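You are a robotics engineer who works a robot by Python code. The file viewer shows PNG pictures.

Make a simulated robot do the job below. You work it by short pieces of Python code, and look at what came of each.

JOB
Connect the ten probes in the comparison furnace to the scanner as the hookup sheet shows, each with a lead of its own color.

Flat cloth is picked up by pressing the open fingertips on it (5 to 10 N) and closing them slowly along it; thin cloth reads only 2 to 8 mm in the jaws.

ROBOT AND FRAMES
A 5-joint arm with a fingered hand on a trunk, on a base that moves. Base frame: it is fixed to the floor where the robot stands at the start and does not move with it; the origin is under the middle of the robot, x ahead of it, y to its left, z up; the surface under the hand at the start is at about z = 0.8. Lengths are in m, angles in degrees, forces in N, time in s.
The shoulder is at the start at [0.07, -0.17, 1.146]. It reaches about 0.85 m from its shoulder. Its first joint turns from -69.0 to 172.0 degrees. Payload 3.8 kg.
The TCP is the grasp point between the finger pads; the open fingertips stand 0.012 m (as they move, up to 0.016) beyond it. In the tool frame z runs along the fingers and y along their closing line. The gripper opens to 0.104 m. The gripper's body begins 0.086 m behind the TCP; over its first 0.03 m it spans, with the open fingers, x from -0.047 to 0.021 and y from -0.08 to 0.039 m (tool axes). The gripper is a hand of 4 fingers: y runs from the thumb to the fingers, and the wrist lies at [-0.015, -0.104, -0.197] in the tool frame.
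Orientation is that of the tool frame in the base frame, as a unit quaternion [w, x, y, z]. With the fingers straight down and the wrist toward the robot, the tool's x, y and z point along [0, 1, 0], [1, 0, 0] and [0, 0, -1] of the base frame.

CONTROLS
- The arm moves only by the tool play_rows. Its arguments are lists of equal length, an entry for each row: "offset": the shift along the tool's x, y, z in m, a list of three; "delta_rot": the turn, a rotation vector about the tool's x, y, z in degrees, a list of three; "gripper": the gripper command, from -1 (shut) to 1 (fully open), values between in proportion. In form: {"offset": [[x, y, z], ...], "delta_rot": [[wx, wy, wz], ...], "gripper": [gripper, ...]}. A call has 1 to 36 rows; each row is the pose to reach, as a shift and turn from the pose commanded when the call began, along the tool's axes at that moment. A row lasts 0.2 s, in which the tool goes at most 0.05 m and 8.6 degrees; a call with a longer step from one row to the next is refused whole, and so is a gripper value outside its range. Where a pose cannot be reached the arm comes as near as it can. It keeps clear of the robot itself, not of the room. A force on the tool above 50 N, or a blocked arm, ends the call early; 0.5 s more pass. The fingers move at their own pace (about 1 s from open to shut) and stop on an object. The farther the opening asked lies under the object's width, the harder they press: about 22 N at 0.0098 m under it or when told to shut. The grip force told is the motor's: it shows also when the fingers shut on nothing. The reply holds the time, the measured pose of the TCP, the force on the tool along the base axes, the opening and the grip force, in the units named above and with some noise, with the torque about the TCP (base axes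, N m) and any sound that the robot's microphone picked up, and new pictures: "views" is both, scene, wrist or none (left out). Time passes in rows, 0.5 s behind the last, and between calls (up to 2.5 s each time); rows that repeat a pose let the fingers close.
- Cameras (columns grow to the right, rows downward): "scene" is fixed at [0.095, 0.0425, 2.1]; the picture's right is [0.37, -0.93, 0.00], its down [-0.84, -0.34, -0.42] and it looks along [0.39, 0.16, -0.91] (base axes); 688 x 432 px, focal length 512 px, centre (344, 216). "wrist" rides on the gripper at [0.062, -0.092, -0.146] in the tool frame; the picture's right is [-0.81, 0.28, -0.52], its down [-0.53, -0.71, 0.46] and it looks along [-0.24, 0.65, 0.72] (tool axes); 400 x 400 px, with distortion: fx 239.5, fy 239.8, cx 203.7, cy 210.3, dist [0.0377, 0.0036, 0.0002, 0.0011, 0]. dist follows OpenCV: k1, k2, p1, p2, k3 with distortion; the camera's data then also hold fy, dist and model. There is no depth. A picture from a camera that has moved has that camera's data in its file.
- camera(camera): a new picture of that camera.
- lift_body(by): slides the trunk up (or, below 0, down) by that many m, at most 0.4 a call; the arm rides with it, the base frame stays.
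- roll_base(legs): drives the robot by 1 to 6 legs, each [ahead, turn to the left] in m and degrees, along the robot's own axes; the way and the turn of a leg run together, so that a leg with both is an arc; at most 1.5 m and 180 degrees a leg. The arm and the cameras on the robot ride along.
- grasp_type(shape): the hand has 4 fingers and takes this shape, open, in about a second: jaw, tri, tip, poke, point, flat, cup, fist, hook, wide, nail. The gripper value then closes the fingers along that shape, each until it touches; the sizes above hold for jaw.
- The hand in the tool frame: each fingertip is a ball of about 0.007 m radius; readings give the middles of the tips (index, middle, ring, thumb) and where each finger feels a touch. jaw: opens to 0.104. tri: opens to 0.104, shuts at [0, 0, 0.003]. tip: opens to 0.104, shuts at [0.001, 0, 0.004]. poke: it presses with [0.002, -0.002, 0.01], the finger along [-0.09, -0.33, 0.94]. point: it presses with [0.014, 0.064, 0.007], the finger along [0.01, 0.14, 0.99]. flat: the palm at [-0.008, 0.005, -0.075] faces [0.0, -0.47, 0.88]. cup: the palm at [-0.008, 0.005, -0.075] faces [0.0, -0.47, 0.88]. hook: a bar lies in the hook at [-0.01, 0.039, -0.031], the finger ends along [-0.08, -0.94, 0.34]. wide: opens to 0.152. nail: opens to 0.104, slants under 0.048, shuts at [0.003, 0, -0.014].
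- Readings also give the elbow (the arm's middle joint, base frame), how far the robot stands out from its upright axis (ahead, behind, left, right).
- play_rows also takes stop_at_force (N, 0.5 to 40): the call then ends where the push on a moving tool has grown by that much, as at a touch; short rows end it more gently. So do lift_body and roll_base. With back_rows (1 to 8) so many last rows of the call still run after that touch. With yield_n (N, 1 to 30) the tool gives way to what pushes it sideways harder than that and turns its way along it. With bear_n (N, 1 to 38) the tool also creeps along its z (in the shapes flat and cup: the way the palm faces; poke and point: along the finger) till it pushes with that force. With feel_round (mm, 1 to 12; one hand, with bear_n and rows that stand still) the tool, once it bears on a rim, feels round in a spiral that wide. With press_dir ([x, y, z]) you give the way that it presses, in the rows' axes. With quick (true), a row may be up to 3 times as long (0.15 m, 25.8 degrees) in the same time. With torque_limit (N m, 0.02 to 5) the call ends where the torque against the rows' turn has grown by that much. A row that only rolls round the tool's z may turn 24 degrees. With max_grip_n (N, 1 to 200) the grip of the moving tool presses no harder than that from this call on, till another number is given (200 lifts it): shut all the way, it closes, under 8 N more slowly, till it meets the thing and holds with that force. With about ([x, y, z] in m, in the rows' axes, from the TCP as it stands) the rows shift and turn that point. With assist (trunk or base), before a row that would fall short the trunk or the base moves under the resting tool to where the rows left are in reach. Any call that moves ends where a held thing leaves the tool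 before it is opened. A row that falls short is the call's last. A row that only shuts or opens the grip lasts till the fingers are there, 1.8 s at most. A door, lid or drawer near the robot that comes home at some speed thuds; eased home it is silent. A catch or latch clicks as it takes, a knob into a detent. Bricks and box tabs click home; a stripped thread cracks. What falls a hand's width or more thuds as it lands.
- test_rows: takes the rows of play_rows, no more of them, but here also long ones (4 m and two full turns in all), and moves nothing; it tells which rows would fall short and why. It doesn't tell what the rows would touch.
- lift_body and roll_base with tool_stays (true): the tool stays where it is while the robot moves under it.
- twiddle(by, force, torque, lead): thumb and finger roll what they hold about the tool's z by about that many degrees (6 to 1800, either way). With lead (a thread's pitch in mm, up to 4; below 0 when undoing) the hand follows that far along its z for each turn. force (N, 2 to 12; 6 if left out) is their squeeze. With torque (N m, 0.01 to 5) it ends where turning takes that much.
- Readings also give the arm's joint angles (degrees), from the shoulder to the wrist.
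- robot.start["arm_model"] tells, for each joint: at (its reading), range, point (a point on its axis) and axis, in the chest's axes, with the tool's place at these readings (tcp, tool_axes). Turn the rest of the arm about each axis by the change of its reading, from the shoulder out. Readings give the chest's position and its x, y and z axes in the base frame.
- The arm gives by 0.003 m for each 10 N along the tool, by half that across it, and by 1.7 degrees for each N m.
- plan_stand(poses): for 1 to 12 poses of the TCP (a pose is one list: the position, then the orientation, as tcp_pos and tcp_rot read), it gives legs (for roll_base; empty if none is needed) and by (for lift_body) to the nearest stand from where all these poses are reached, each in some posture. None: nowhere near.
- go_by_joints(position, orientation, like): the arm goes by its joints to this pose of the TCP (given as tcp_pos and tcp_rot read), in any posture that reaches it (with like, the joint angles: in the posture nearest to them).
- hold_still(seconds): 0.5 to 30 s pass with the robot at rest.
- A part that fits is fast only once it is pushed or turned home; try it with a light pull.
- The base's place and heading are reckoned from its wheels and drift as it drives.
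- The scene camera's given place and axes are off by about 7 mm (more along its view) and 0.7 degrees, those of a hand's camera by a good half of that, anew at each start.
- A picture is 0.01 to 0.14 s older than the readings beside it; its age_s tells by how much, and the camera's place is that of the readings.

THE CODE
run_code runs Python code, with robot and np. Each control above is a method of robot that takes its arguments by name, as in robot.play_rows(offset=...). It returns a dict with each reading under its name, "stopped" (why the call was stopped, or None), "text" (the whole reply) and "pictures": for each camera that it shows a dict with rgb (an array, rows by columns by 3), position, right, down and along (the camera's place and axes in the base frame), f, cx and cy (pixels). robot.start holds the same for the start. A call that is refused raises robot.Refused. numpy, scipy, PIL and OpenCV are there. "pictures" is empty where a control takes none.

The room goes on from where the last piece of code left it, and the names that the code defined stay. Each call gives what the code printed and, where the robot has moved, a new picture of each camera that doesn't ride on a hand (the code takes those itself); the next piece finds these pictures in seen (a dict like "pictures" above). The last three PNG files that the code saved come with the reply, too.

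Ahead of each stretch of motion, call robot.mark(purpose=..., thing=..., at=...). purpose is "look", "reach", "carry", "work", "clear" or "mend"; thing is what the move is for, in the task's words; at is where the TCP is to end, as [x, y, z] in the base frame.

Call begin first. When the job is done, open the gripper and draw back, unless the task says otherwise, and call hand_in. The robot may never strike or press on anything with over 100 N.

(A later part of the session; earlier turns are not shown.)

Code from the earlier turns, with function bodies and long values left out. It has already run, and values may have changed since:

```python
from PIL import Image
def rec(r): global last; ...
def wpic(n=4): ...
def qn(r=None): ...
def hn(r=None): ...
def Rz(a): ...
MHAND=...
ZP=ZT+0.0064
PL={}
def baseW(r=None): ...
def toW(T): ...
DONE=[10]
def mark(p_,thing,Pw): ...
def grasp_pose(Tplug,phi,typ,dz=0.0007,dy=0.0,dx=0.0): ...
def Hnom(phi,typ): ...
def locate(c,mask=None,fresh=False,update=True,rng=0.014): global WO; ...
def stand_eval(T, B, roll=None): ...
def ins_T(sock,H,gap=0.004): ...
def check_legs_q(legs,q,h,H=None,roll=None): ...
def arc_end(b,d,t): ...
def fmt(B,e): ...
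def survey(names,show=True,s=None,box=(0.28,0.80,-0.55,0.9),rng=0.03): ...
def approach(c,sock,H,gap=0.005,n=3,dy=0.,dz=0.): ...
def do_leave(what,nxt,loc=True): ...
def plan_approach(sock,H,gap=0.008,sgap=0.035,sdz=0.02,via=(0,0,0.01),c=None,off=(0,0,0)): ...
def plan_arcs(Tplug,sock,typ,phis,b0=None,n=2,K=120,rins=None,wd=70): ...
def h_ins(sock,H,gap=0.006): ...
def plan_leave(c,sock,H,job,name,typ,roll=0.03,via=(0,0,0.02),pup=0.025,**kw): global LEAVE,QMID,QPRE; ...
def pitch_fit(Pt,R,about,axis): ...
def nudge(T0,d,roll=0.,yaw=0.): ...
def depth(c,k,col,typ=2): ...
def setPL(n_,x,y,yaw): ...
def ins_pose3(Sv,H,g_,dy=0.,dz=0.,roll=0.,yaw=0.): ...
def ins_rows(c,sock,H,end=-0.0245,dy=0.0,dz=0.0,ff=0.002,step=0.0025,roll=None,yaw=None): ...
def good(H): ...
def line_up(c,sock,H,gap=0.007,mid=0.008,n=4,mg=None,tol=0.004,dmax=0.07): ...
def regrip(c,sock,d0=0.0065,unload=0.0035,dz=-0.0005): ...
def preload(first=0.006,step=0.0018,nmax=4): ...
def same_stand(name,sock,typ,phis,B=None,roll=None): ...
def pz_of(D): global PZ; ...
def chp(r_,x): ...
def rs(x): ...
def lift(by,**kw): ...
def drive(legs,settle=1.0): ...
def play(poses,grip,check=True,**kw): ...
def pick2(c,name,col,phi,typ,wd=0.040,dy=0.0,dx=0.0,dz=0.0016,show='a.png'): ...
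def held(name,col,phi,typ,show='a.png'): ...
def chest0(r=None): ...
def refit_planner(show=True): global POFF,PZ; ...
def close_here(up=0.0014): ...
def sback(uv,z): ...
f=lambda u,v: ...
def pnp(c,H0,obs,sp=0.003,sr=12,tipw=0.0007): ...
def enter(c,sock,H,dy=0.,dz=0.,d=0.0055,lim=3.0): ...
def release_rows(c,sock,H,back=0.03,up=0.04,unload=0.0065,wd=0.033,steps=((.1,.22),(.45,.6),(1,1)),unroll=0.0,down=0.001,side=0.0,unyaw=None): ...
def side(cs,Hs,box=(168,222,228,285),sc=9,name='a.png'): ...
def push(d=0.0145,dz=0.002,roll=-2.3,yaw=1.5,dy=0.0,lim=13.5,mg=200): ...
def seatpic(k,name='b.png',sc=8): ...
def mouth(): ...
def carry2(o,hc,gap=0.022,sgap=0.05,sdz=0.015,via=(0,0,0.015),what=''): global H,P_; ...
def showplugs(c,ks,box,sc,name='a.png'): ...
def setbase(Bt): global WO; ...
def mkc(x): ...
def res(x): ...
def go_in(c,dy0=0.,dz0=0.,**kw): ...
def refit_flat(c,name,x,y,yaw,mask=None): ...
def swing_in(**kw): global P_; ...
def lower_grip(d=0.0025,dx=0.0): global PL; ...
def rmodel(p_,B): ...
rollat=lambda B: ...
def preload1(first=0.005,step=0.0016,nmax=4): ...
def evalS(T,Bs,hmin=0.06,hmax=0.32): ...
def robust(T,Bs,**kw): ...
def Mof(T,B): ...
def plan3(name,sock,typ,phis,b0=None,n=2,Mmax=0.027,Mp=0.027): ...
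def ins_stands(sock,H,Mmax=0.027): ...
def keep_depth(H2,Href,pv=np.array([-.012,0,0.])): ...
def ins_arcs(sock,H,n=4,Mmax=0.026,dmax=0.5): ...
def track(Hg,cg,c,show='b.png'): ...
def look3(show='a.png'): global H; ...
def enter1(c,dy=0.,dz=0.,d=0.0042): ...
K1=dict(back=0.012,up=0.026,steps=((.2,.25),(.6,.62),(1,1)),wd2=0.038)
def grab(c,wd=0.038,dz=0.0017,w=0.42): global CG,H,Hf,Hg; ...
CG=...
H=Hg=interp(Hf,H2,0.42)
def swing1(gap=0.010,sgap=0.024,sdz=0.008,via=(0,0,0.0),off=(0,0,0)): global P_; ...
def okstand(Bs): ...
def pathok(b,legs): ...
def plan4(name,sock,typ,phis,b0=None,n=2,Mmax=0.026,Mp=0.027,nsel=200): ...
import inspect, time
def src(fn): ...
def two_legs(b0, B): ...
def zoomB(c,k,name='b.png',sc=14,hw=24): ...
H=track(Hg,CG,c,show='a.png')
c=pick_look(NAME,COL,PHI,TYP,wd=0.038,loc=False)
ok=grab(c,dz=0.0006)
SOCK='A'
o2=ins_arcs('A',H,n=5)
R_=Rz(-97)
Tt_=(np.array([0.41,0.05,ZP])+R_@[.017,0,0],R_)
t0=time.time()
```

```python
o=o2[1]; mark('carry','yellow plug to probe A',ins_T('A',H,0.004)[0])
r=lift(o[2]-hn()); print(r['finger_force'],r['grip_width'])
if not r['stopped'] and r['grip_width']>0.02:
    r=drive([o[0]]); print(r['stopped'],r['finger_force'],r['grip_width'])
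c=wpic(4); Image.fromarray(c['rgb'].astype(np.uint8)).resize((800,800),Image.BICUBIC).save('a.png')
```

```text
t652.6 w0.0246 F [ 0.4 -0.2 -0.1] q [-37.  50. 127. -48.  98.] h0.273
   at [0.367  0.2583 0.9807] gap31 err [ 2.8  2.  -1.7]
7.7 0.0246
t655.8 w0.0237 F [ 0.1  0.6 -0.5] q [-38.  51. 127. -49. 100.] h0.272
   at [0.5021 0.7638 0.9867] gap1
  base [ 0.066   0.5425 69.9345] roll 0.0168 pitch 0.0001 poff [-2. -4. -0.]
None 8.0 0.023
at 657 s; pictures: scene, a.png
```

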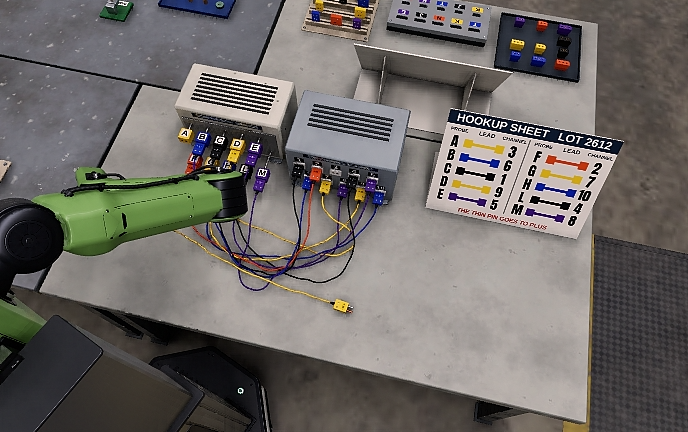

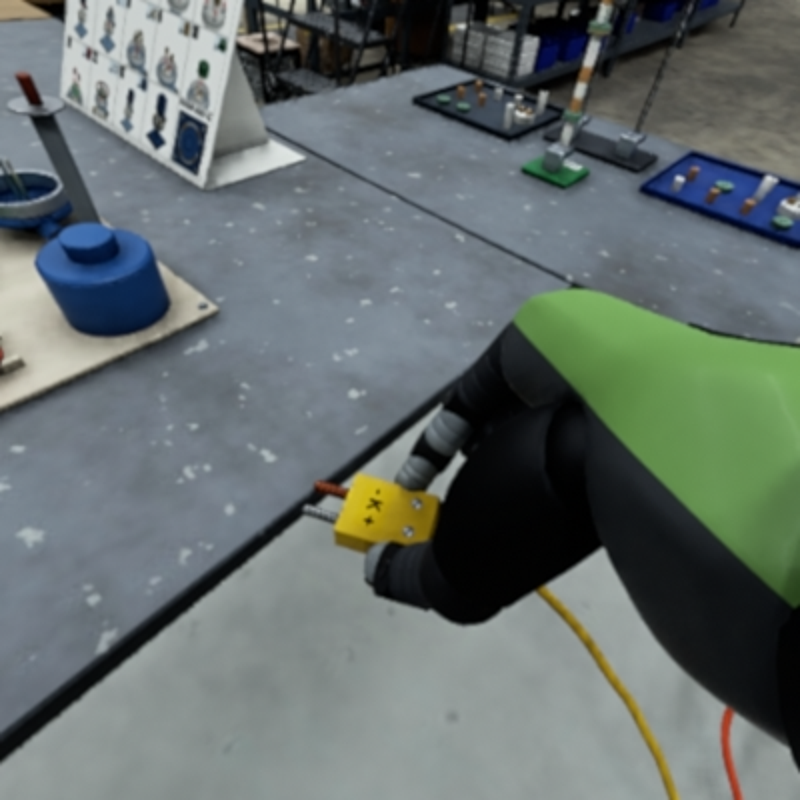

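```python
H=track(Hg,CG,c,show='b.png'); hi=h_ins('A',H); print(hi,hn())
P_=plan_approach(SOCK,H,gap=0.02,sgap=0.038,sdz=0.012,via=(0,0,0),off=(0,0,-0.003))
```

```text
label shift [0.49 0.76] cc 0.99
screw shift [0.27 0.75]
screw shift [0.31 0.53]
tips moved [-0.5  1.5 -0.3]
moved [-0.4  0.3 -0.2] [-0.5  0.7 -0.3] tips [-0.5  0.1 -0.7]
ins [0.07, 0.54, 69.93] h0.273 M5 q[1, 39, 76, -102, 161] Dx0.0 Sl-1.2
0.272949170422742 0.272
rows 21 [ -38.   38.   83. -110.  101.] [ -3.  51. 127. -51. 164.] end rot [0.02 0.02 0.  ] {'probeU': (0.026, 13, 20), 'probeL': (0.047, 13, 20), 'plugs': (0.012, 0, 20)} gaps [2, 5, 7, 7, 6, 5, 3, 0, 0]
  path [[0.508, 0.763, 0.982], [0.549, 0.737, 0.966], [0.592, 0.705, 0.951], [0.635, 0.676, 0.937], [0.674, 0.645, 0.926], [0.708, 0.627, 0.913], [0.708, 0.627, 0.913]] every row is in reach
at 657 s; pictures: scene, b.png
```

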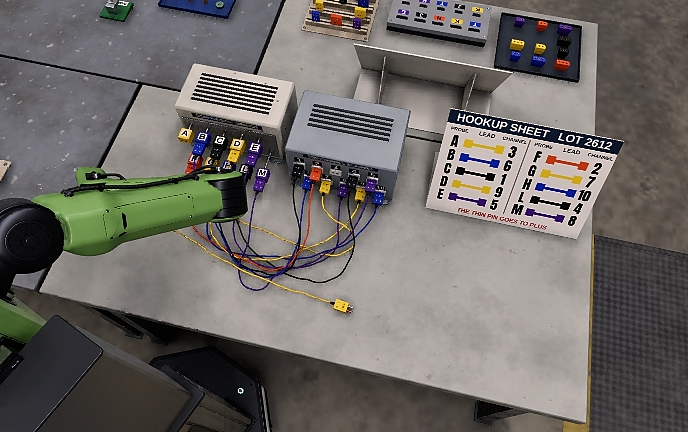

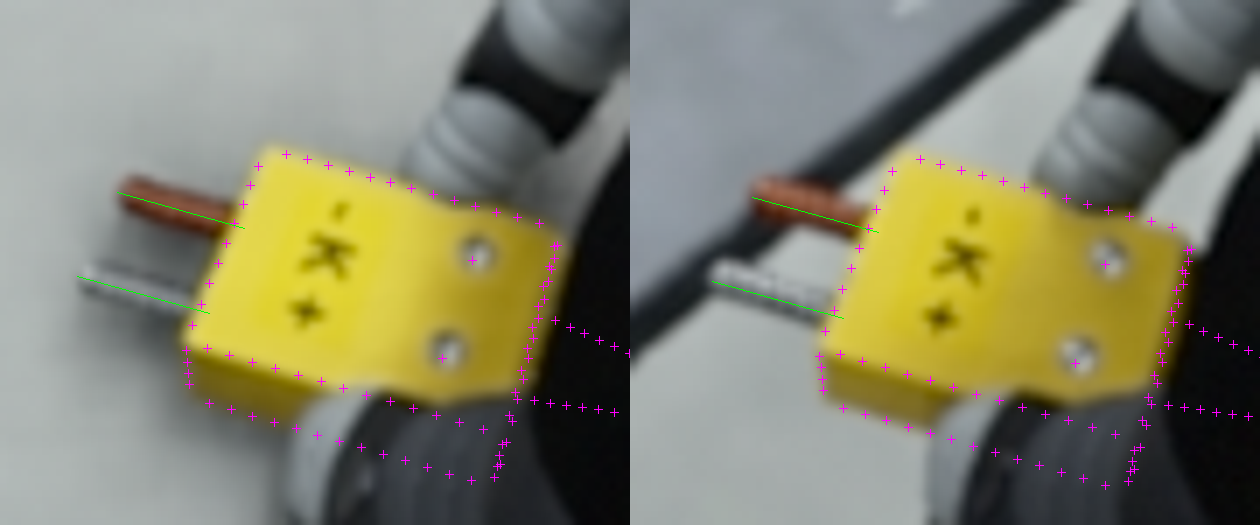

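```python
c=swing1(gap=0.02,sgap=0.038,sdz=0.012,off=(0,0,-0.003))
```

```text
rows 21 [ -38.   38.   83. -110.  101.] [ -3.  51. 127. -51. 164.] end rot [0.02 0.02 0.  ] {'probeU': (0.026, 13, 20), 'probeL': (0.047, 13, 20), 'plugs': (0.012, 0, 20)} gaps [2, 5, 7, 7, 6, 5, 3, 0, 0]
  path [[0.508, 0.763, 0.982], [0.549, 0.737, 0.966], [0.592, 0.705, 0.951], [0.635, 0.676, 0.937], [0.674, 0.645, 0.926], [0.708, 0.627, 0.913], [0.708, 0.627, 0.913]] every row is in reach
every row is in reach [2, 5, 7, 7, 6, 5, 3, 2] [ -38.   38.   83. -110.  101.] [ -3.  51. 127. -51. 164.]
t662.4 w0.0241 F [ 0.1 -0.2  0.1] q [  -3.   38.   82. -106.  163.] h0.272
   at [0.709  0.6257 0.9149] gap4 err [ 0.8 -1.6 -0.7]
grip 8.0
coarse [3. 2. 0.] 10.5
{'ne': 234, 'holes': ['A+', 'A-'], 'mad': 0.22, 'shift': array([-1. , -0.3, -1. ]), 'rot': array([-0.  , -0.36,  0.3 ]), 'sd': array([0.14, 0.15, 0.3 ])}
  WO change at hand [ 2.   1.7 -1. ] yaw 0.30
{'ne': 233, 'holes': ['A+', 'A-'], 'mad': 0.23, 'shift': array([-0. ,  0.1, -0.8]), 'rot': array([ 0.02, -0.28,  0.01]), 'sd': array([0.13, 0.15, 0.3 ])}
  WO change at hand [-0.   0.1 -0.8] yaw 0.01
label shift [0.23 0.59] cc 0.96
screw shift [-0.24  0.71]
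screw shift [-0.3   0.42]
tips moved [-0.4  1.3  0.1]
moved [-0.1  0.3 -0.3] [-0.7  0.5 -0.5] tips [-0.2 -0.1 -0.6]
pins [-16.8   1.9   1.5] rot [-0.01 -0.27  0.14]
at 662 s; pictures: scene, a.png
```

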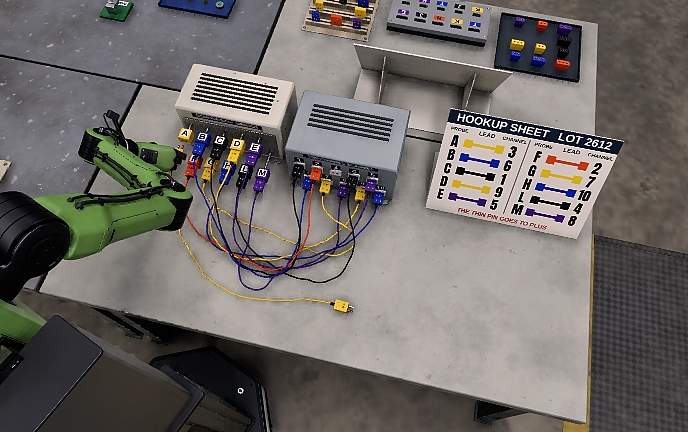

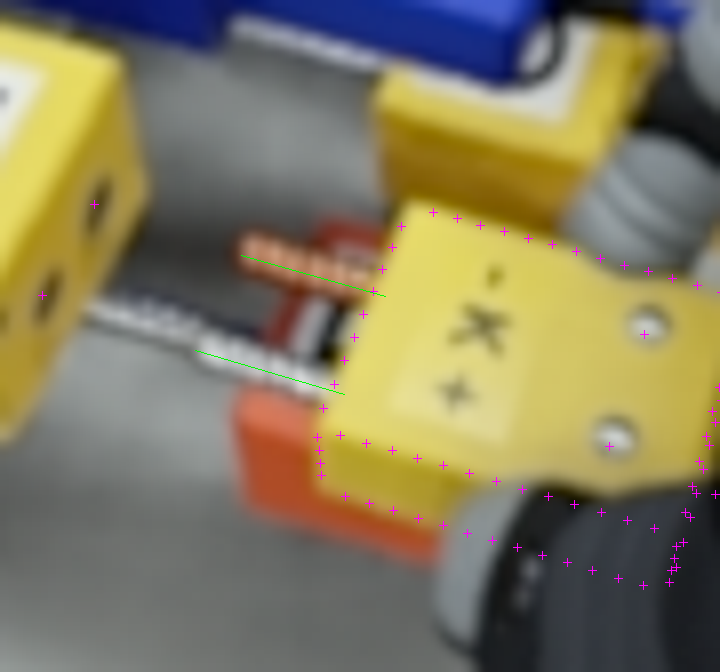

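```python
mark('work','yellow plug into probe A',ins_T('A',H,-0.013)[0])
r=approach(c,SOCK,H,gap=0.003,n=4,dy=0.0003,dz=0.0008); c=look3()
```

```text
{'probeU': (0.01, 12, 3), 'probeL': (0.047, 0, 2), 'plugs': (0.008, 0, 2)}
t663.6 w0.0241 F [1.1 1.8 0.6] q [  -1.   39.   80. -104.  162.] h0.272
   at [0.7231 0.6274 0.9139] gap2 err [-0.4 -0.3 -1.1]
{'ne': 207, 'holes': ['A+', 'A-'], 'mad': 0.25, 'shift': array([-0. , -0.1, -1. ]), 'rot': array([ 0.1 , -0.27,  0.04]), 'sd': array([0.15, 0.21, 0.37])}
  WO change at hand [-0.  -0.1 -1. ] yaw 0.04
label shift [0.21 0.6 ] cc 0.96
screw shift [-0.22  0.64]
screw shift [-0.31  0.44]
tips moved [-0.4  1.3  0.1]
moved [-0.1  0.3 -0.3] [-0.4  0.6 -0.4] tips [-0.2 -0.  -0.7]
pins [-3.6  1.1  1.4] rot [ 0.06 -0.34  0.2 ]
at 664 s; pictures: scene, a.png
```

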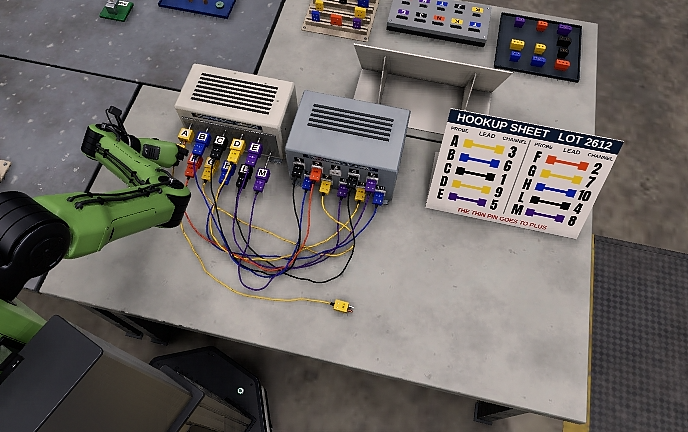

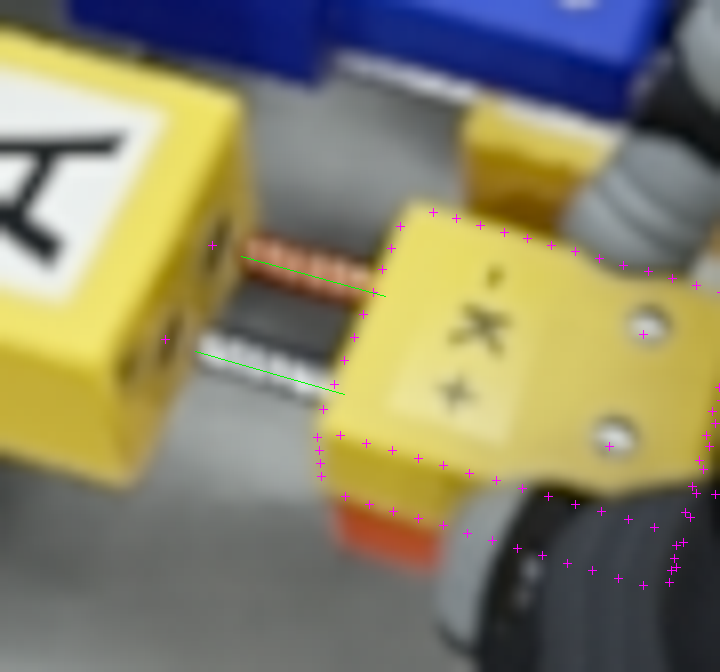

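```python
c,ok=enter1(c,0.0005,0.0008,d=0.0045); print(ok,last['finger_force']); mouth()
```

```text
t665.6 w0.0240 F [ 0.1 -0.3  0.1] q [   0.   39.   77. -103.  161.] h0.272
   at [0.7311 0.6269 0.9121] gap3 err [-0.6 -0.3 -2.4]
{'ne': 199, 'holes': [], 'mad': 0.24, 'shift': array([-1. , -0.1,  0. ]), 'rot': array([ 0.14, -0.11,  0.  ]), 'sd': array([0.15, 0.22, 0.35])}
  WO change at hand [-1.  -0.1  0. ] yaw 0.00
label shift [ 0.37 -0.25] cc 0.98
screw shift [ 0.04 -0.65]
screw shift [-0.3  -0.63]
tips moved [ 0.4  0.6 -0.6]
moved [ 0.  -0.6 -0.4] [0.1 0.8 0.3] tips [-0.  -0.4 -0.9]
pins [2.6 0.4 0.1] rot [0.5  0.25 0.42]
True 8.1
   on plug F [-0.1  0.3 -0.1] M [-0.01  0.01 -0.  ]
at 666 s; pictures: scene, a.png
```

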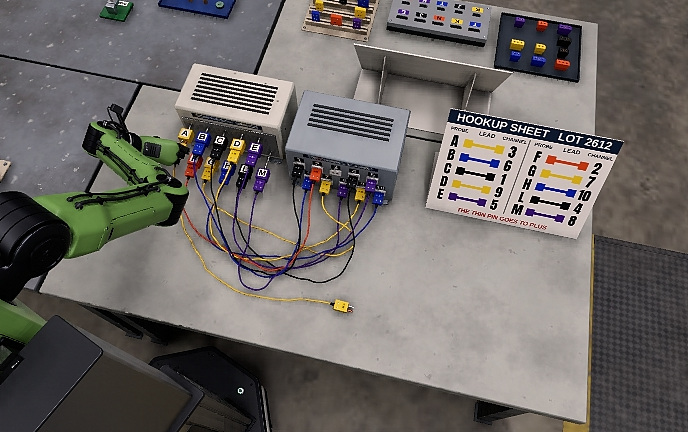

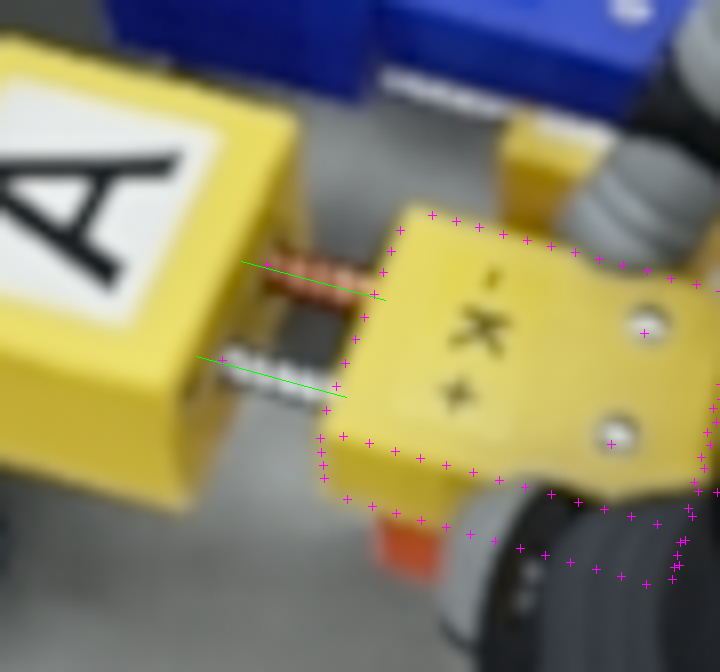

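```python
r=preload1(first=0.0075); mouth(); c=look3()
```

```text
t666.9 w0.0212 F [-3.9 -0.6 -0. ] q [   1.   39.   76. -103.  160.] h0.272
   at [0.734  0.6258 0.9135] gap6 err [-4.  -2.5 -1.8]
   grip 22.0 [-0.04, 0.03, -0.02]
   on plug F [ 3.9  0.7 -0. ] M [ 0.03 -0.   -0.  ]
{'ne': 198, 'holes': [], 'mad': 0.24, 'shift': array([-0.5,  0.2, -0.1]), 'rot': array([ 0.18, -0.2 , -0.06]), 'sd': array([0.16, 0.28, 0.45])}
  WO change at hand [-0.5  0.2 -0.1] yaw -0.06
label shift [-0.41 -0.44] cc 0.95
screw shift [-0.21 -1.56]
screw shift [-1.04 -1.87]
tips moved [-0.9  0.5 -0. ]
moved [ 0.6 -0.9  0.2] [-0.5  1.6  2.4] tips [ 0.4  0.6 -0.9]
pins [8.5 1.  1.5] rot [-0.16  1.04  2.33]
at 667 s; pictures: scene, a.png
```

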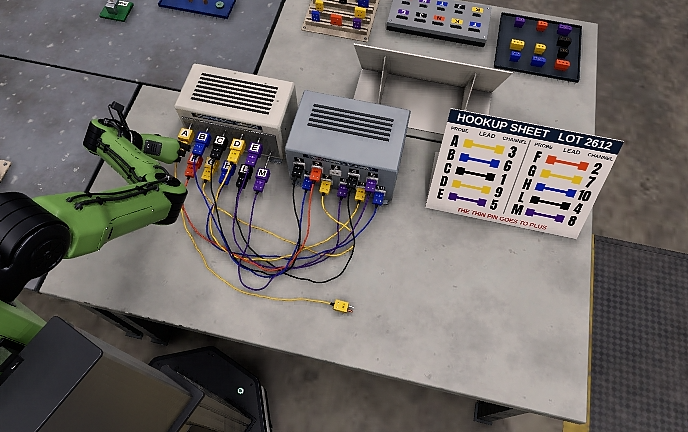

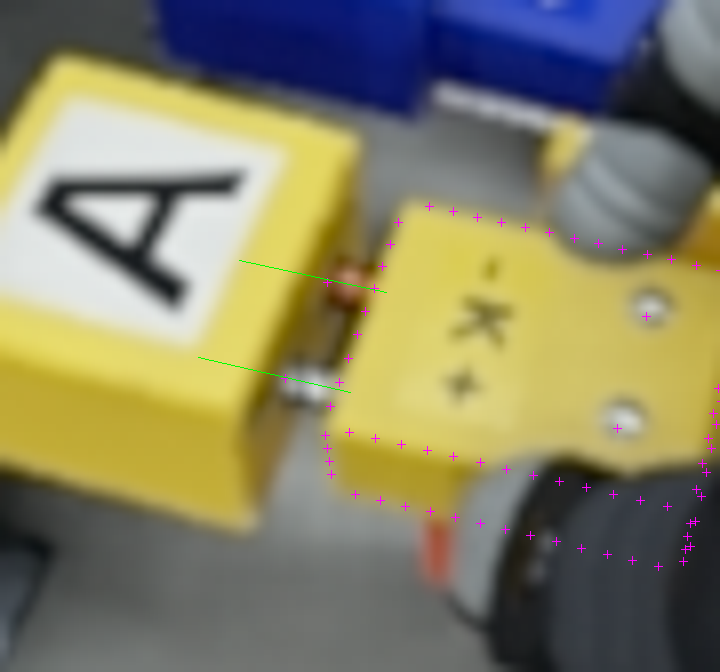

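```python
r=push(d=0.0152,dz=-0.0003,roll=0,yaw=-1.6,dy=0.0014,lim=15); print([l for l in r['text'].split('\n') if 'heard' in l]); mouth(); c=seatpic(SOCK)
```

```text
gaps 0
t669.0 w0.0223 F [-15.6  -1.   -0.1] q [   4.   39.   71. -102.  159.] h0.272 HEARD snap
   at [0.7451 0.6285 0.9136] gap8 err [-8.7 -0.3 -2. ]
   grip 21.9 torque [ 0.08  0.02 -0.16] [0.0022, 0.0191, 0.0041] [-0.0025, -0.015, 0.0016]
['heard: snap']
   on plug F [15.6  1.3  0.1] M [-0.09  0.12  0.13]
{'ne': 192, 'holes': [], 'mad': 0.21, 'shift': array([0.3, 0.8, 0. ]), 'rot': array([ 0.18, -0.14,  0.01]), 'sd': array([0.13, 0.33, 0.48])}
  WO change at hand [0.3 0.8 0. ] yaw 0.01
tool-based pins [18.5  2.3  0.9] [-0.4   1.96  0.84]
at 669 s; pictures: scene, b.png
```

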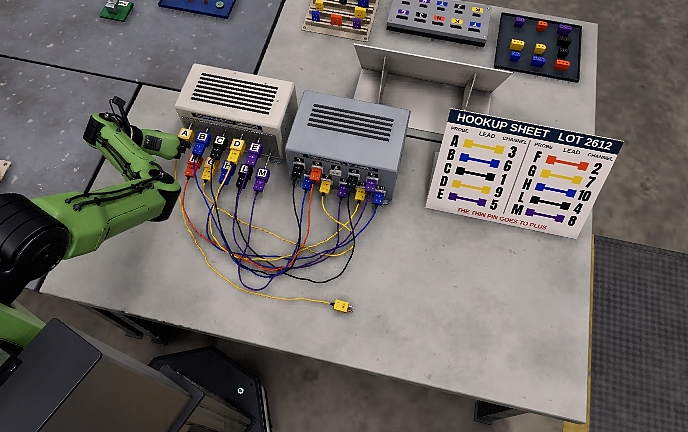

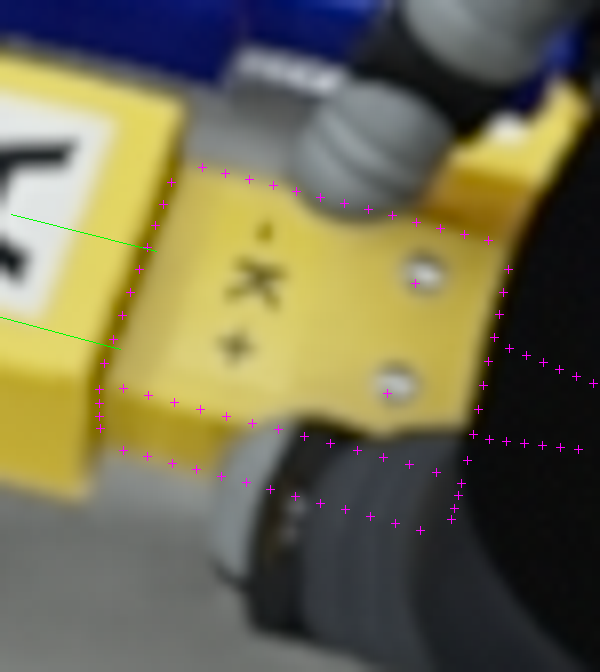

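```python
DONE.append('A')
survey({'y3R':(0.41,0.07,-97)})
t0=time.time(); out=plan_arcs(PL['y3R'],3,2,[28,32,35],K=120,n=3); print(time.time()-t0)
```

```text
y3R score 0.46 [0.44 0.1 ] yaw -90
0 c157 phi28 [[-0.45, 7.0]] [-0.06, 0.11, 77.23] h0.165 M22 q[-47, 48, 122, -103, 96] Dx2.3 Sl-2.1 
      arc [0.28, -30.0] detour 0.00 s0.00 [0.07, 0.35, 47.23] h0.260 M27 q[-47, 76, 82, 14, 25] Dx4.2 Sl5.4
1 c161 phi28 [[-0.45, 1.0]] [-0.08, 0.12, 71.23] h0.151 M22 q[-40, 49, 122, -104, 87] Dx2.1 Sl-2.2 
      arc [0.32, -24.0] detour 0.00 s0.25 [0.08, 0.39, 47.23] h0.280 M31 q[-48, 72, 77, 19, 21] Dx3.4 Sl4.5
2 c163 phi28 [[-0.53, 11.86], [0.0, 5.4]] [-0.06, 0.03, 87.5] h0.213 M23 q[-39, 41, 110, -100, 96] Dx1.8 Sl-1.7 
      arc [0.36, -40.5] detour 0.01 s0.00 [0.08, 0.35, 47.0] h0.261 M25 q[-47, 76, 84, 12, 25] Dx4.0 Sl5.4
3 c144 phi32 [[-0.44, 9.0]] [-0.05, 0.12, 79.23] h0.160 M23 q[-48, 47, 123, -106, 95] Dx2.4 Sl-2.1 
      arc [0.28, -33.0] detour 0.01 s0.00 [0.08, 0.36, 46.23] h0.270 M26 q[-45, 71, 83, 12, 17] Dx3.1 Sl4.2
4 c146 phi32 [[-0.5, 14.92], [0.0, 4.84]] [-0.04, 0.05, 90.0] h0.209 M23 q[-44, 40, 112, -103, 98] Dx2.0 Sl-1.7 
      arc [0.32, -42.0] detour 0.04 s0.00 [0.07, 0.34, 48.0] h0.272 M25 q[-44, 71, 83, 10, 18] Dx2.9 Sl4.1
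5 c146 phi32 [[-0.39, 3.0]] [-0.05, 0.17, 73.23] h0.150 M21 q[-53, 52, 125, -103, 96] Dx2.5 Sl-2.3 
      arc [0.26, -28.5] detour 0.01 s0.00 [0.08, 0.39, 44.73] h0.269 M28 q[-45, 72, 80, 16, 17] Dx3.5 Sl4.4
6 c142 phi35 [[-0.39, 9.0]] [-0.04, 0.17, 79.23] h0.150 M22 q[-57, 49, 126, -106, 100] Dx2.7 Sl-2.2 
      arc [0.24, -34.5] detour 0.07 s0.00 [0.08, 0.37, 44.73] h0.268 M26 q[-43, 70, 83, 12, 13] Dx3.0 Sl3.6
7 c145 phi35 [[-0.35, -2.0]] [-0.06, 0.21, 68.23] h0.135 M20 q[-55, 55, 127, -104, 94] Dx2.5 Sl-2.6 
      arc [0.24, -25.5] detour 0.01 s0.00 [0.08, 0.41, 42.73] h0.266 M28 q[-44, 71, 79, 17, 13] Dx3.4 Sl4.2
8 c146 phi35 [[-0.5, 14.92], [0.0, 7.34]] [-0.04, 0.05, 92.5] h0.223 M23 q[-43, 38, 108, -103, 97] Dx1.8 Sl-1.7 
      arc [0.32, -45.0] detour 0.08 s0.00 [0.07, 0.34, 47.5] h0.272 M25 q[-42, 69, 83, 10, 14] Dx2.7 Sl3.5
16.20240092277527
at 669 s; pictures: a.png
```

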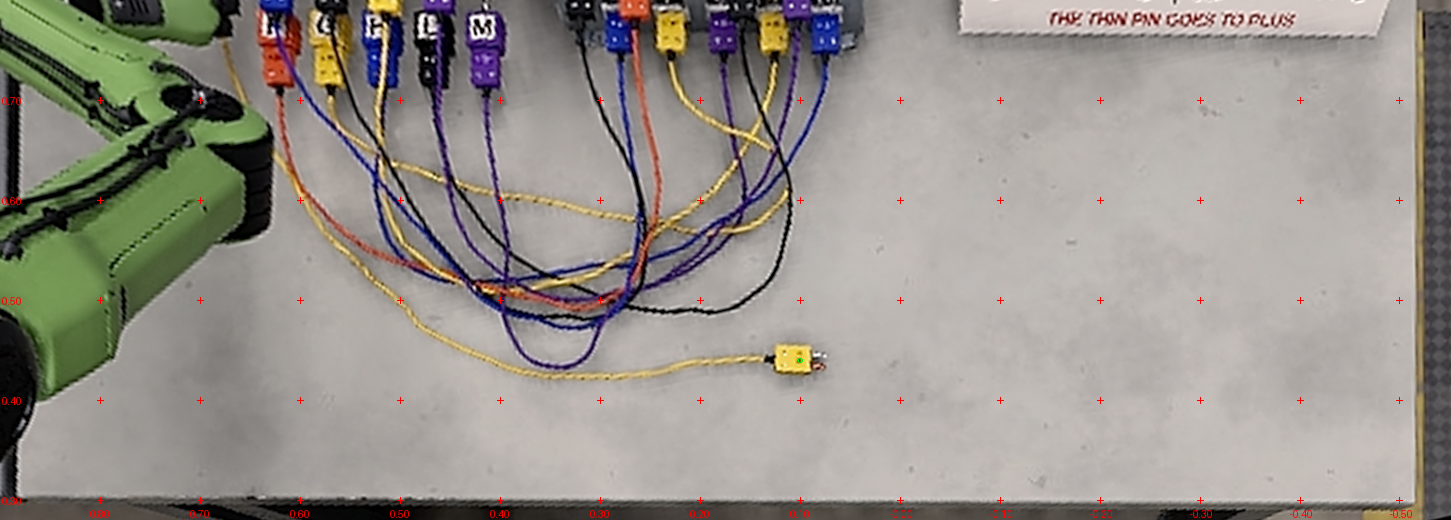

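```python
survey({'y3R':(0.441,0.107,-90)},show=False)
out=plan_arcs(PL['y3R'],3,2,[32,35],K=160,n=3)
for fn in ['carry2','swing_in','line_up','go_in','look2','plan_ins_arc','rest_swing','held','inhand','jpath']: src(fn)
```

```text
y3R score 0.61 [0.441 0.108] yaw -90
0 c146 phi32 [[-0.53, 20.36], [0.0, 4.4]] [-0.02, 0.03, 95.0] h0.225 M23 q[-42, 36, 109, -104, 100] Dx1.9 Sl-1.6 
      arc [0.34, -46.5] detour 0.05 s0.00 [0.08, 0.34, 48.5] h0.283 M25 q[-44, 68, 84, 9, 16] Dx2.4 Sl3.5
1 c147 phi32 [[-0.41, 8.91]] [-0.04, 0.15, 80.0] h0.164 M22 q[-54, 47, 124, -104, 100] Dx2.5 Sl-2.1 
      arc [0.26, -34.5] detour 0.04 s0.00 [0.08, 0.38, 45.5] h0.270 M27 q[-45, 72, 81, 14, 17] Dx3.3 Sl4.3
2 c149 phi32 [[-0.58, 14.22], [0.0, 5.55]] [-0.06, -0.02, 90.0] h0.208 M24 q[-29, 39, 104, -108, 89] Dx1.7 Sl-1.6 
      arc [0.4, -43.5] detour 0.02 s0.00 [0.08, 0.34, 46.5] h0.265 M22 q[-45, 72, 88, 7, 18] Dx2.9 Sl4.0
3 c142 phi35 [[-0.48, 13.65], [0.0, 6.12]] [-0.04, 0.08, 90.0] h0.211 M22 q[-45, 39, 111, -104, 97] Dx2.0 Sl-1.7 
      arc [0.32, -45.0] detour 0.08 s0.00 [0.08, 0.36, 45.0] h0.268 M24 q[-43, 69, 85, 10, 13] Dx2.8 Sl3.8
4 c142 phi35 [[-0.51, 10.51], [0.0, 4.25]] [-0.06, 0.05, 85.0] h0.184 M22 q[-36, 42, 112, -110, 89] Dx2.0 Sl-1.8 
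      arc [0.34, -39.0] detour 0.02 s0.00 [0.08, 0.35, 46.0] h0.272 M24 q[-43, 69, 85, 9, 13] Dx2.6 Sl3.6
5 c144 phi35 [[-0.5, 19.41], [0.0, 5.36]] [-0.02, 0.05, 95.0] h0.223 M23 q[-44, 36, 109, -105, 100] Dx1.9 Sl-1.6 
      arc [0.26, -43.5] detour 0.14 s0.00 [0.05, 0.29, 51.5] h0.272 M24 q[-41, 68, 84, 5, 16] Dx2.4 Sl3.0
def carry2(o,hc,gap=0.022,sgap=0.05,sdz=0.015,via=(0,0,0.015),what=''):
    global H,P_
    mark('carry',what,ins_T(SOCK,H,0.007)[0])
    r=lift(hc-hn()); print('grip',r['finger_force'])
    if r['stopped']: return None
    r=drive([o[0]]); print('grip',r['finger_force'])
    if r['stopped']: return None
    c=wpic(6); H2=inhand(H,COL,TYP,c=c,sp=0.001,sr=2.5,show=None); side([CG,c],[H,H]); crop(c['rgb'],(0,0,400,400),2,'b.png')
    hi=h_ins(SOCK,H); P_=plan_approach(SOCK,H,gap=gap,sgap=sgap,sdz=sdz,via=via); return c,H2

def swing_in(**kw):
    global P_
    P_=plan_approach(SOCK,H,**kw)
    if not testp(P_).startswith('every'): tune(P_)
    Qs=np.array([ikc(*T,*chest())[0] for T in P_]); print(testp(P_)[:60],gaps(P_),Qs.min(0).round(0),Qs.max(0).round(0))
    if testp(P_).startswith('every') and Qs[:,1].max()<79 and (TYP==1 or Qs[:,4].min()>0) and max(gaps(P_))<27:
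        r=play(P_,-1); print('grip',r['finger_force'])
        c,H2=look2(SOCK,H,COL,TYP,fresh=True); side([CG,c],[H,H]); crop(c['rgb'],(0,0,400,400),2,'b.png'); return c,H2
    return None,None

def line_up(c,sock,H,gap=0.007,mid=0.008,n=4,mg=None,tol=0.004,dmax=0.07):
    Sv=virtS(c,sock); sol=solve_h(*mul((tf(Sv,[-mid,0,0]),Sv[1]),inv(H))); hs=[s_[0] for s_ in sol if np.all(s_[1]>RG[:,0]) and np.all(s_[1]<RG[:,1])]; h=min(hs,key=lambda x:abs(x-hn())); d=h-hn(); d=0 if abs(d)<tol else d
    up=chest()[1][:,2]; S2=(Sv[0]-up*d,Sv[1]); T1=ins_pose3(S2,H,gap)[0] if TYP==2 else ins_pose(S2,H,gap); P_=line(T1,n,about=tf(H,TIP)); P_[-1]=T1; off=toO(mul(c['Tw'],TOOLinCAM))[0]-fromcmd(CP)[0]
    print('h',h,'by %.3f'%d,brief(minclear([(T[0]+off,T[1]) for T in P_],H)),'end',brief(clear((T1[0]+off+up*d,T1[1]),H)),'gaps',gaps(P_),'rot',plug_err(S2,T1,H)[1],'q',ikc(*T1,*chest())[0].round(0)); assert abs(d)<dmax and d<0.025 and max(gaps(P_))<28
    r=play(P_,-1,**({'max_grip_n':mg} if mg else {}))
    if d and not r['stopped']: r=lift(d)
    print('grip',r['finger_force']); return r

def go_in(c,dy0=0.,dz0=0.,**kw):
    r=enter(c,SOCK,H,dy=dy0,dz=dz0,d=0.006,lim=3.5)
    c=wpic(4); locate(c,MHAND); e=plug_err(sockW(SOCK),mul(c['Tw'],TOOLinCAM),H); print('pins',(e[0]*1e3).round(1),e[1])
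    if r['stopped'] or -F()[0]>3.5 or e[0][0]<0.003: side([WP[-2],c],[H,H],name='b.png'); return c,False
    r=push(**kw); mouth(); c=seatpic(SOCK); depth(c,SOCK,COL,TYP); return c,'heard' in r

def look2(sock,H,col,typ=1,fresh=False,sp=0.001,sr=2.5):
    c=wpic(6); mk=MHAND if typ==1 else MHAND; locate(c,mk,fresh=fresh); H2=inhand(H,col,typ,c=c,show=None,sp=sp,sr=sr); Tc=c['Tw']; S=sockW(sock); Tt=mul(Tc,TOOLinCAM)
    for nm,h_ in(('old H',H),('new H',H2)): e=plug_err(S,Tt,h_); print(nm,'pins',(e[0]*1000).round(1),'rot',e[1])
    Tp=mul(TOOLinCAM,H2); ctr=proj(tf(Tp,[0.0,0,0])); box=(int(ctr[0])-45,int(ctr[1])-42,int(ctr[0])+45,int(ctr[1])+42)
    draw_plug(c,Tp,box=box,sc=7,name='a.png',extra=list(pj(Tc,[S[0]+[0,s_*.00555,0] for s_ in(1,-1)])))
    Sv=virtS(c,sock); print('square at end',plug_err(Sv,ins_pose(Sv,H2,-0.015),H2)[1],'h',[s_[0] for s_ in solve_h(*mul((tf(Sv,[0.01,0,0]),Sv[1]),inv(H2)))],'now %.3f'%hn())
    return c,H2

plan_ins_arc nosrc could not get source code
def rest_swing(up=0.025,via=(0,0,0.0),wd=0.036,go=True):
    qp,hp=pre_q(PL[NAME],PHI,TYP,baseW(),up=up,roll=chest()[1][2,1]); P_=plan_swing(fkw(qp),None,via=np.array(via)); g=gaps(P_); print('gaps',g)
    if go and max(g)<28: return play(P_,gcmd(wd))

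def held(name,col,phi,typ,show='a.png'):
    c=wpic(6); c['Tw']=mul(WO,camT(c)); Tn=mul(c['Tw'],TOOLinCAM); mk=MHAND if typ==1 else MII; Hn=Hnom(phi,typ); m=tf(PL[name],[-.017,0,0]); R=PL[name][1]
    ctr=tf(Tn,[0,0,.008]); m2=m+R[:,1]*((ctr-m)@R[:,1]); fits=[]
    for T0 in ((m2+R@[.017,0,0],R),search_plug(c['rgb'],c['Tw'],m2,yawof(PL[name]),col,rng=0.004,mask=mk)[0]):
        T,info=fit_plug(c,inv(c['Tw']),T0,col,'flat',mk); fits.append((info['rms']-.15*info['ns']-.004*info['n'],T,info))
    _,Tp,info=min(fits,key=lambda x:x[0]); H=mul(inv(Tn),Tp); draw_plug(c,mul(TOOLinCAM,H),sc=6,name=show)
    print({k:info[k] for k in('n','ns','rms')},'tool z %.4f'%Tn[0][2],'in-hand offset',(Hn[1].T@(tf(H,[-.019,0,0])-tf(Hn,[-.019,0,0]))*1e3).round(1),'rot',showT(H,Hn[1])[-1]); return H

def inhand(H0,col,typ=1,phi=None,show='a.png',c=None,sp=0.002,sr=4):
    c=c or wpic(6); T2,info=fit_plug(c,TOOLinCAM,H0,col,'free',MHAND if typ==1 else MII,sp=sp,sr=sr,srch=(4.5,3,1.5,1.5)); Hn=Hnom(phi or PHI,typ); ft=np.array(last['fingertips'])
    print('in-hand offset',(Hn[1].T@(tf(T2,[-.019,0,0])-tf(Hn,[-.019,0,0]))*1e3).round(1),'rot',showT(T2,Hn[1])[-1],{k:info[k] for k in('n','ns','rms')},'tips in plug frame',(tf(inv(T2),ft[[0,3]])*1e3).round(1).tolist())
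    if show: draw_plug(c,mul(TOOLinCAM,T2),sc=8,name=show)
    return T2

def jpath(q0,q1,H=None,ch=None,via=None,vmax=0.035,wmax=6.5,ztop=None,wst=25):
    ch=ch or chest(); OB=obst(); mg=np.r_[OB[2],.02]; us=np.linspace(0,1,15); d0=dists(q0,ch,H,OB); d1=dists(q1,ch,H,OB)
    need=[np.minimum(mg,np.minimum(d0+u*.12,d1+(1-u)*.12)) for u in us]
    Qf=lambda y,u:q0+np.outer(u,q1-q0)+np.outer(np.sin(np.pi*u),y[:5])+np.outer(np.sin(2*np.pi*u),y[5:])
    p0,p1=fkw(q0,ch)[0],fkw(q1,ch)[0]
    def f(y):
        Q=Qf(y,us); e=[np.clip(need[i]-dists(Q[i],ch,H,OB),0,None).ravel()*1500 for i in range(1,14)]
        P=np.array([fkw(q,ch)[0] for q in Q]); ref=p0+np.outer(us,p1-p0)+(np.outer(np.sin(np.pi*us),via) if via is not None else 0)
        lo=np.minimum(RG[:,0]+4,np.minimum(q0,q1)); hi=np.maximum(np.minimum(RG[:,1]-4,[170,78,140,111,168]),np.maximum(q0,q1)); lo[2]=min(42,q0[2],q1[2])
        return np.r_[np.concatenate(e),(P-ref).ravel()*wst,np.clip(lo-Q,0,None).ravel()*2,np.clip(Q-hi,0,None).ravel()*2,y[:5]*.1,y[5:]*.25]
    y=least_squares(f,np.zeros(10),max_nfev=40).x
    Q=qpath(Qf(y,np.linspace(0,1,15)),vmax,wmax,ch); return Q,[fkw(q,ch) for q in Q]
at 669 s; pictures: none, as the robot has not moved
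```

```python
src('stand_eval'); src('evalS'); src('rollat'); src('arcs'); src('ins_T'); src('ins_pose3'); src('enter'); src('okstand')
b0=baseW(); print(b0)
for phi in (32,35):
    Tg=toW(grasp_pose(PL['y3R'],phi,2,dz=0.0005))
    for d,t in ((-0.41,9),(-0.45,12),(-0.48,15),(-0.51,14.5),(-0.51,18),(-0.54,20)):
        Bp=arc_end(b0,np.array(d),np.array(t)); e=stand_eval(Tg,Bp,0.039)
        print(phi,d,t,fmt(Bp,e) if e else None,pathok(b0,[[d,t]]))
```

```text
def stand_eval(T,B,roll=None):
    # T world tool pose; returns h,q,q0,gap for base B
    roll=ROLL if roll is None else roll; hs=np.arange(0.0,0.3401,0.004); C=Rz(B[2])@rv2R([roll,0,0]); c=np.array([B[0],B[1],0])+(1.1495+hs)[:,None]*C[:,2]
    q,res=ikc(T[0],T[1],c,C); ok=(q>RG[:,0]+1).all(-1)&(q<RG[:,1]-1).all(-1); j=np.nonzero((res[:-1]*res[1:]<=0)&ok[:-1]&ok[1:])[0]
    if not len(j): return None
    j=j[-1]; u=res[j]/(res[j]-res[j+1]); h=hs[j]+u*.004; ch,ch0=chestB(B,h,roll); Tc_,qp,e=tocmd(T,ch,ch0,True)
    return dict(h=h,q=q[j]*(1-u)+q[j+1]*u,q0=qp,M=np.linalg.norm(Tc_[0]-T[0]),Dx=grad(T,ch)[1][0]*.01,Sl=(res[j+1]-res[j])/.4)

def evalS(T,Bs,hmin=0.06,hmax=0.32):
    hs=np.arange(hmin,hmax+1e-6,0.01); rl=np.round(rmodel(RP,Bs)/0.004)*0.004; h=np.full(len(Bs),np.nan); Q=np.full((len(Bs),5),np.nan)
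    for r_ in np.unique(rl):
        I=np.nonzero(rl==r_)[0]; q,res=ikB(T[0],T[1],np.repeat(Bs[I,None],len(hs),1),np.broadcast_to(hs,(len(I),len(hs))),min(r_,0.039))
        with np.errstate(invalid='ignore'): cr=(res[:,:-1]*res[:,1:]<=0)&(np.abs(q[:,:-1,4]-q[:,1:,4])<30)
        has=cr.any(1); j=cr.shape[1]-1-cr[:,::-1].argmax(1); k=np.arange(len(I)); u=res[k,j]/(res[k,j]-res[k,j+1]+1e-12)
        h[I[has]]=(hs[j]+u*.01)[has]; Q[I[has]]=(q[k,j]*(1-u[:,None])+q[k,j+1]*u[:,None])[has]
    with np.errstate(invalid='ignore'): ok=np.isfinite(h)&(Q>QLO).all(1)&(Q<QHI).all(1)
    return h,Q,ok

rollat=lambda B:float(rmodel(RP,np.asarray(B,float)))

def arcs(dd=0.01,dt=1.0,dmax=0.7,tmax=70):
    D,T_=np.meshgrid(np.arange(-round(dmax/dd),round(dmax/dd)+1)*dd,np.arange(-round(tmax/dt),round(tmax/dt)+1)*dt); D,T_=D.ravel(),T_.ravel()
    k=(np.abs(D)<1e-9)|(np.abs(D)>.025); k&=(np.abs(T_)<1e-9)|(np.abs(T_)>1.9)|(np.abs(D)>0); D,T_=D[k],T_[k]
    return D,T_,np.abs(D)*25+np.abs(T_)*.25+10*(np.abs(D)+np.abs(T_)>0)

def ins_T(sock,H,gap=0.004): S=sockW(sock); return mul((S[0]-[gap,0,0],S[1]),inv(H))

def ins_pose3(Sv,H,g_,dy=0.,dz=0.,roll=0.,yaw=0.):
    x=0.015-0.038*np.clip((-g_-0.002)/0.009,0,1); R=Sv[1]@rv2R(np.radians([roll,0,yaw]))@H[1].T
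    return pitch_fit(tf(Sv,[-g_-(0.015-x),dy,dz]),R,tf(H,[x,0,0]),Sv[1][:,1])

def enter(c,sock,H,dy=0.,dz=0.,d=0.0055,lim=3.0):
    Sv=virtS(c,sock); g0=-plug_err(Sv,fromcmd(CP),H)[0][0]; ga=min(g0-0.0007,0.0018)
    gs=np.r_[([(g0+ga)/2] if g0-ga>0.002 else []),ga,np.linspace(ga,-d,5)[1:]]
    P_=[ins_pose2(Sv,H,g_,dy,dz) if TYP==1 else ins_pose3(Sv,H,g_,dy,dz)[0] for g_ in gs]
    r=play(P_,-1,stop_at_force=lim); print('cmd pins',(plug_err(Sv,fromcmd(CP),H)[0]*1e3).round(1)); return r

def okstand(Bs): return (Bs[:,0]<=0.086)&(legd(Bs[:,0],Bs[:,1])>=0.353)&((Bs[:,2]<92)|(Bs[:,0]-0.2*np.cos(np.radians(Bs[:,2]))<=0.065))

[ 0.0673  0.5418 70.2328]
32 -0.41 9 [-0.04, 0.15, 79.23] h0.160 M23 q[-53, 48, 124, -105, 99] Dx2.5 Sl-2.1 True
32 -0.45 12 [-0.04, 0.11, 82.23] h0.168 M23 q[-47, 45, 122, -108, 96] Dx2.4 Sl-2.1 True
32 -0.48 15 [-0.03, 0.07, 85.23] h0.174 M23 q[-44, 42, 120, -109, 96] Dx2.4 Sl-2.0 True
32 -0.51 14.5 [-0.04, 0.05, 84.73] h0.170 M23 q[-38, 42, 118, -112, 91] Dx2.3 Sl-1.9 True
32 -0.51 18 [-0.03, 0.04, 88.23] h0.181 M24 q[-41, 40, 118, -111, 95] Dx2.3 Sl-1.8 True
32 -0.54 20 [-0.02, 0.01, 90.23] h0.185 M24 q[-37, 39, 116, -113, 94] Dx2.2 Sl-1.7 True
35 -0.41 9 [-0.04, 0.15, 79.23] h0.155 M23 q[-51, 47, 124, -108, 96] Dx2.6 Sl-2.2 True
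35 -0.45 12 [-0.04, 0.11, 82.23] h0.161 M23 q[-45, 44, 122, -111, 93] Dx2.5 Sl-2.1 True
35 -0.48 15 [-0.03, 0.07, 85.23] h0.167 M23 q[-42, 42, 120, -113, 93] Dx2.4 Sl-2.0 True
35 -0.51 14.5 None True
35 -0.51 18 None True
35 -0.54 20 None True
at 669 s; pictures: none, as the robot has not moved
```

```python
phi=33; Bp=arc_end(b0,np.array(-0.45),np.array(12.0)); Hn=Hnom(phi,2); Ti=ins_T(3,Hn,-0.008)
res=[]
for d in np.arange(0.22,0.36,0.02):
    for t in np.arange(-46,-28,2.0):
        B=arc_end(Bp,np.array(d),np.array(t))
        if not okstand(B[None])[0]: continue
        e=Mof(Ti,B)
        if e and e['h']<0.31 and e['q'][1]<76 and e['q'][4]>5: res.append((e['M'],d,t,fmt(B,e),rollat(B)))
for x in sorted(res)[:8]: print(np.round(x[1:3],2),x[3],'%.3f'%x[4])
job=(0,phi,[[-0.45,12.0]],Bp)
c=wpic(4); locate(c,MHAND)
plan_leave(c,'A',H,job,'y3R',2,roll=0.039,unload=0.0095,side=-0.001,unyaw=1.2,down=0.0003,wd=0.033,via=(-0.015,0,0.02),**K1)
print('QPRE',QPRE.round(0),'QMID',QMID.round(0))
```

```text
[  0.28 -36.  ] [0.08, 0.35, 46.23] h0.251 M18 q[-44, 73, 81, 14, 19] Dx3.7 Sl4.7 0.026
[  0.26 -36.  ] [0.07, 0.34, 46.23] h0.239 M18 q[-44, 76, 85, 10, 22] Dx4.3 Sl5.4 0.029
[  0.3 -34. ] [0.08, 0.37, 48.23] h0.275 M19 q[-44, 68, 74, 19, 16] Dx3.0 Sl3.8 0.024
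[  0.28 -34.  ] [0.08, 0.36, 48.23] h0.266 M20 q[-43, 70, 78, 16, 18] Dx3.2 Sl3.9 0.027
[  0.26 -34.  ] [0.07, 0.34, 48.23] h0.255 M21 q[-43, 73, 81, 13, 20] Dx3.5 Sl4.4 0.029
[  0.24 -34.  ] [0.06, 0.32, 48.23] h0.242 M21 q[-43, 75, 84, 9, 23] Dx4.0 Sl5.0 0.032
[  0.3 -32. ] [0.08, 0.38, 50.23] h0.288 M22 q[-43, 66, 70, 22, 15] Dx2.8 Sl3.2 0.024
[  0.32 -30.  ] [0.08, 0.4, 52.23] h0.306 M22 q[-42, 62, 62, 28, 12] Dx2.6 Sl3.1 0.023
{'ne': 187, 'holes': [], 'mad': 0.22, 'shift': array([ 0. , -0.1, -0.2]), 'rot': array([ 0.14, -0.14, -0.01]), 'sd': array([0.13, 0.32, 0.48])}
  WO change at hand [ 0.  -0.1 -0.2] yaw -0.01
pre: h0.166 turn [-0.5  -2.08  0.95] q [ -48.   47.  127. -113.   97.] clear {'table': (0.028, 1)}
safe q [ -48.   47.  127. -110.   97.] target [ -48.   47.  127. -113.   97.]
legs [[-0.45, 12.0]] end [-0.0396  0.1054 82.2251] hand [[0.54, 0.46, 0.94], [0.48, 0.3, 0.94], [0.44, 0.12, 0.94]] leg dist 0.379 max bx 0.067 clear {}
release clear {'probeU': (0.019, 1, 0), 'probeL': (0.046, 0, 0), 'plugs': (-0.002, 1, 0)} 
swing 17 [ -48.   41.   82. -111.   97.] [  -1.   49.  127. -108.  159.] {'probeU': (0.04, 1, 0), 'plugs': (0.018, 1, 0)}
  path [[0.732, 0.629, 0.941], [0.728, 0.625, 0.941], [0.681, 0.593, 0.948], [0.623, 0.555, 0.954], [0.566, 0.508, 0.955], [0.521, 0.466, 0.952], [0.521, 0.466, 0.952]]
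22 every row is in reach
gaps [1, 1, 2, 3, 4, 5, 5, 6, 6]
QPRE [ -48.   47.  127. -113.   97.] QMID [ -48.   47.  127. -110.   97.]
at 669 s; pictures: scene
```

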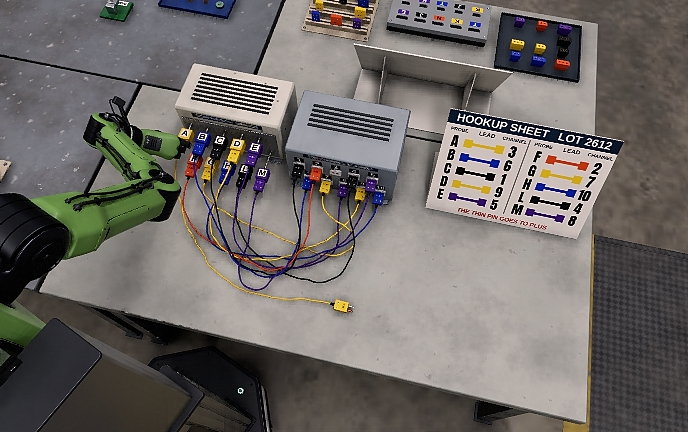

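```python
c=do_leave('yellow plug seated in probe A','other plug of the last yellow lead',loc=False)
print(baseW(),hn(),qn().round(0))
```

```text
t671.0 w0.0319 F [-0.3 -0.2  0. ] q [   0.   41.   81. -108.  160.] h0.272
   at [0.7315 0.6277 0.9386] gap3 err [-0.1 -0.8 -2.2]
t675.0 w0.0364 F [0.5 0.8 0.6] q [ -48.   47.  127. -111.   97.] h0.272
   at [0.5246 0.4684 0.9526] gap10 err [3.2 2.  1. ]
t677.8 w0.0364 F [-0.2 -0.2  0.6] q [ -49.   48.  131. -115.   98.] h0.272
   at [0.4373 0.1316 0.9646] gap27
  base [-0.038   0.1122 82.3251] roll 0.0390 pitch 0.0002 poff [ 2. -3. -1.]
[-0.038   0.1122 82.3251] 0.272 [ -49.   48.  131. -115.   99.]
at 679 s; pictures: scene, b.png
```

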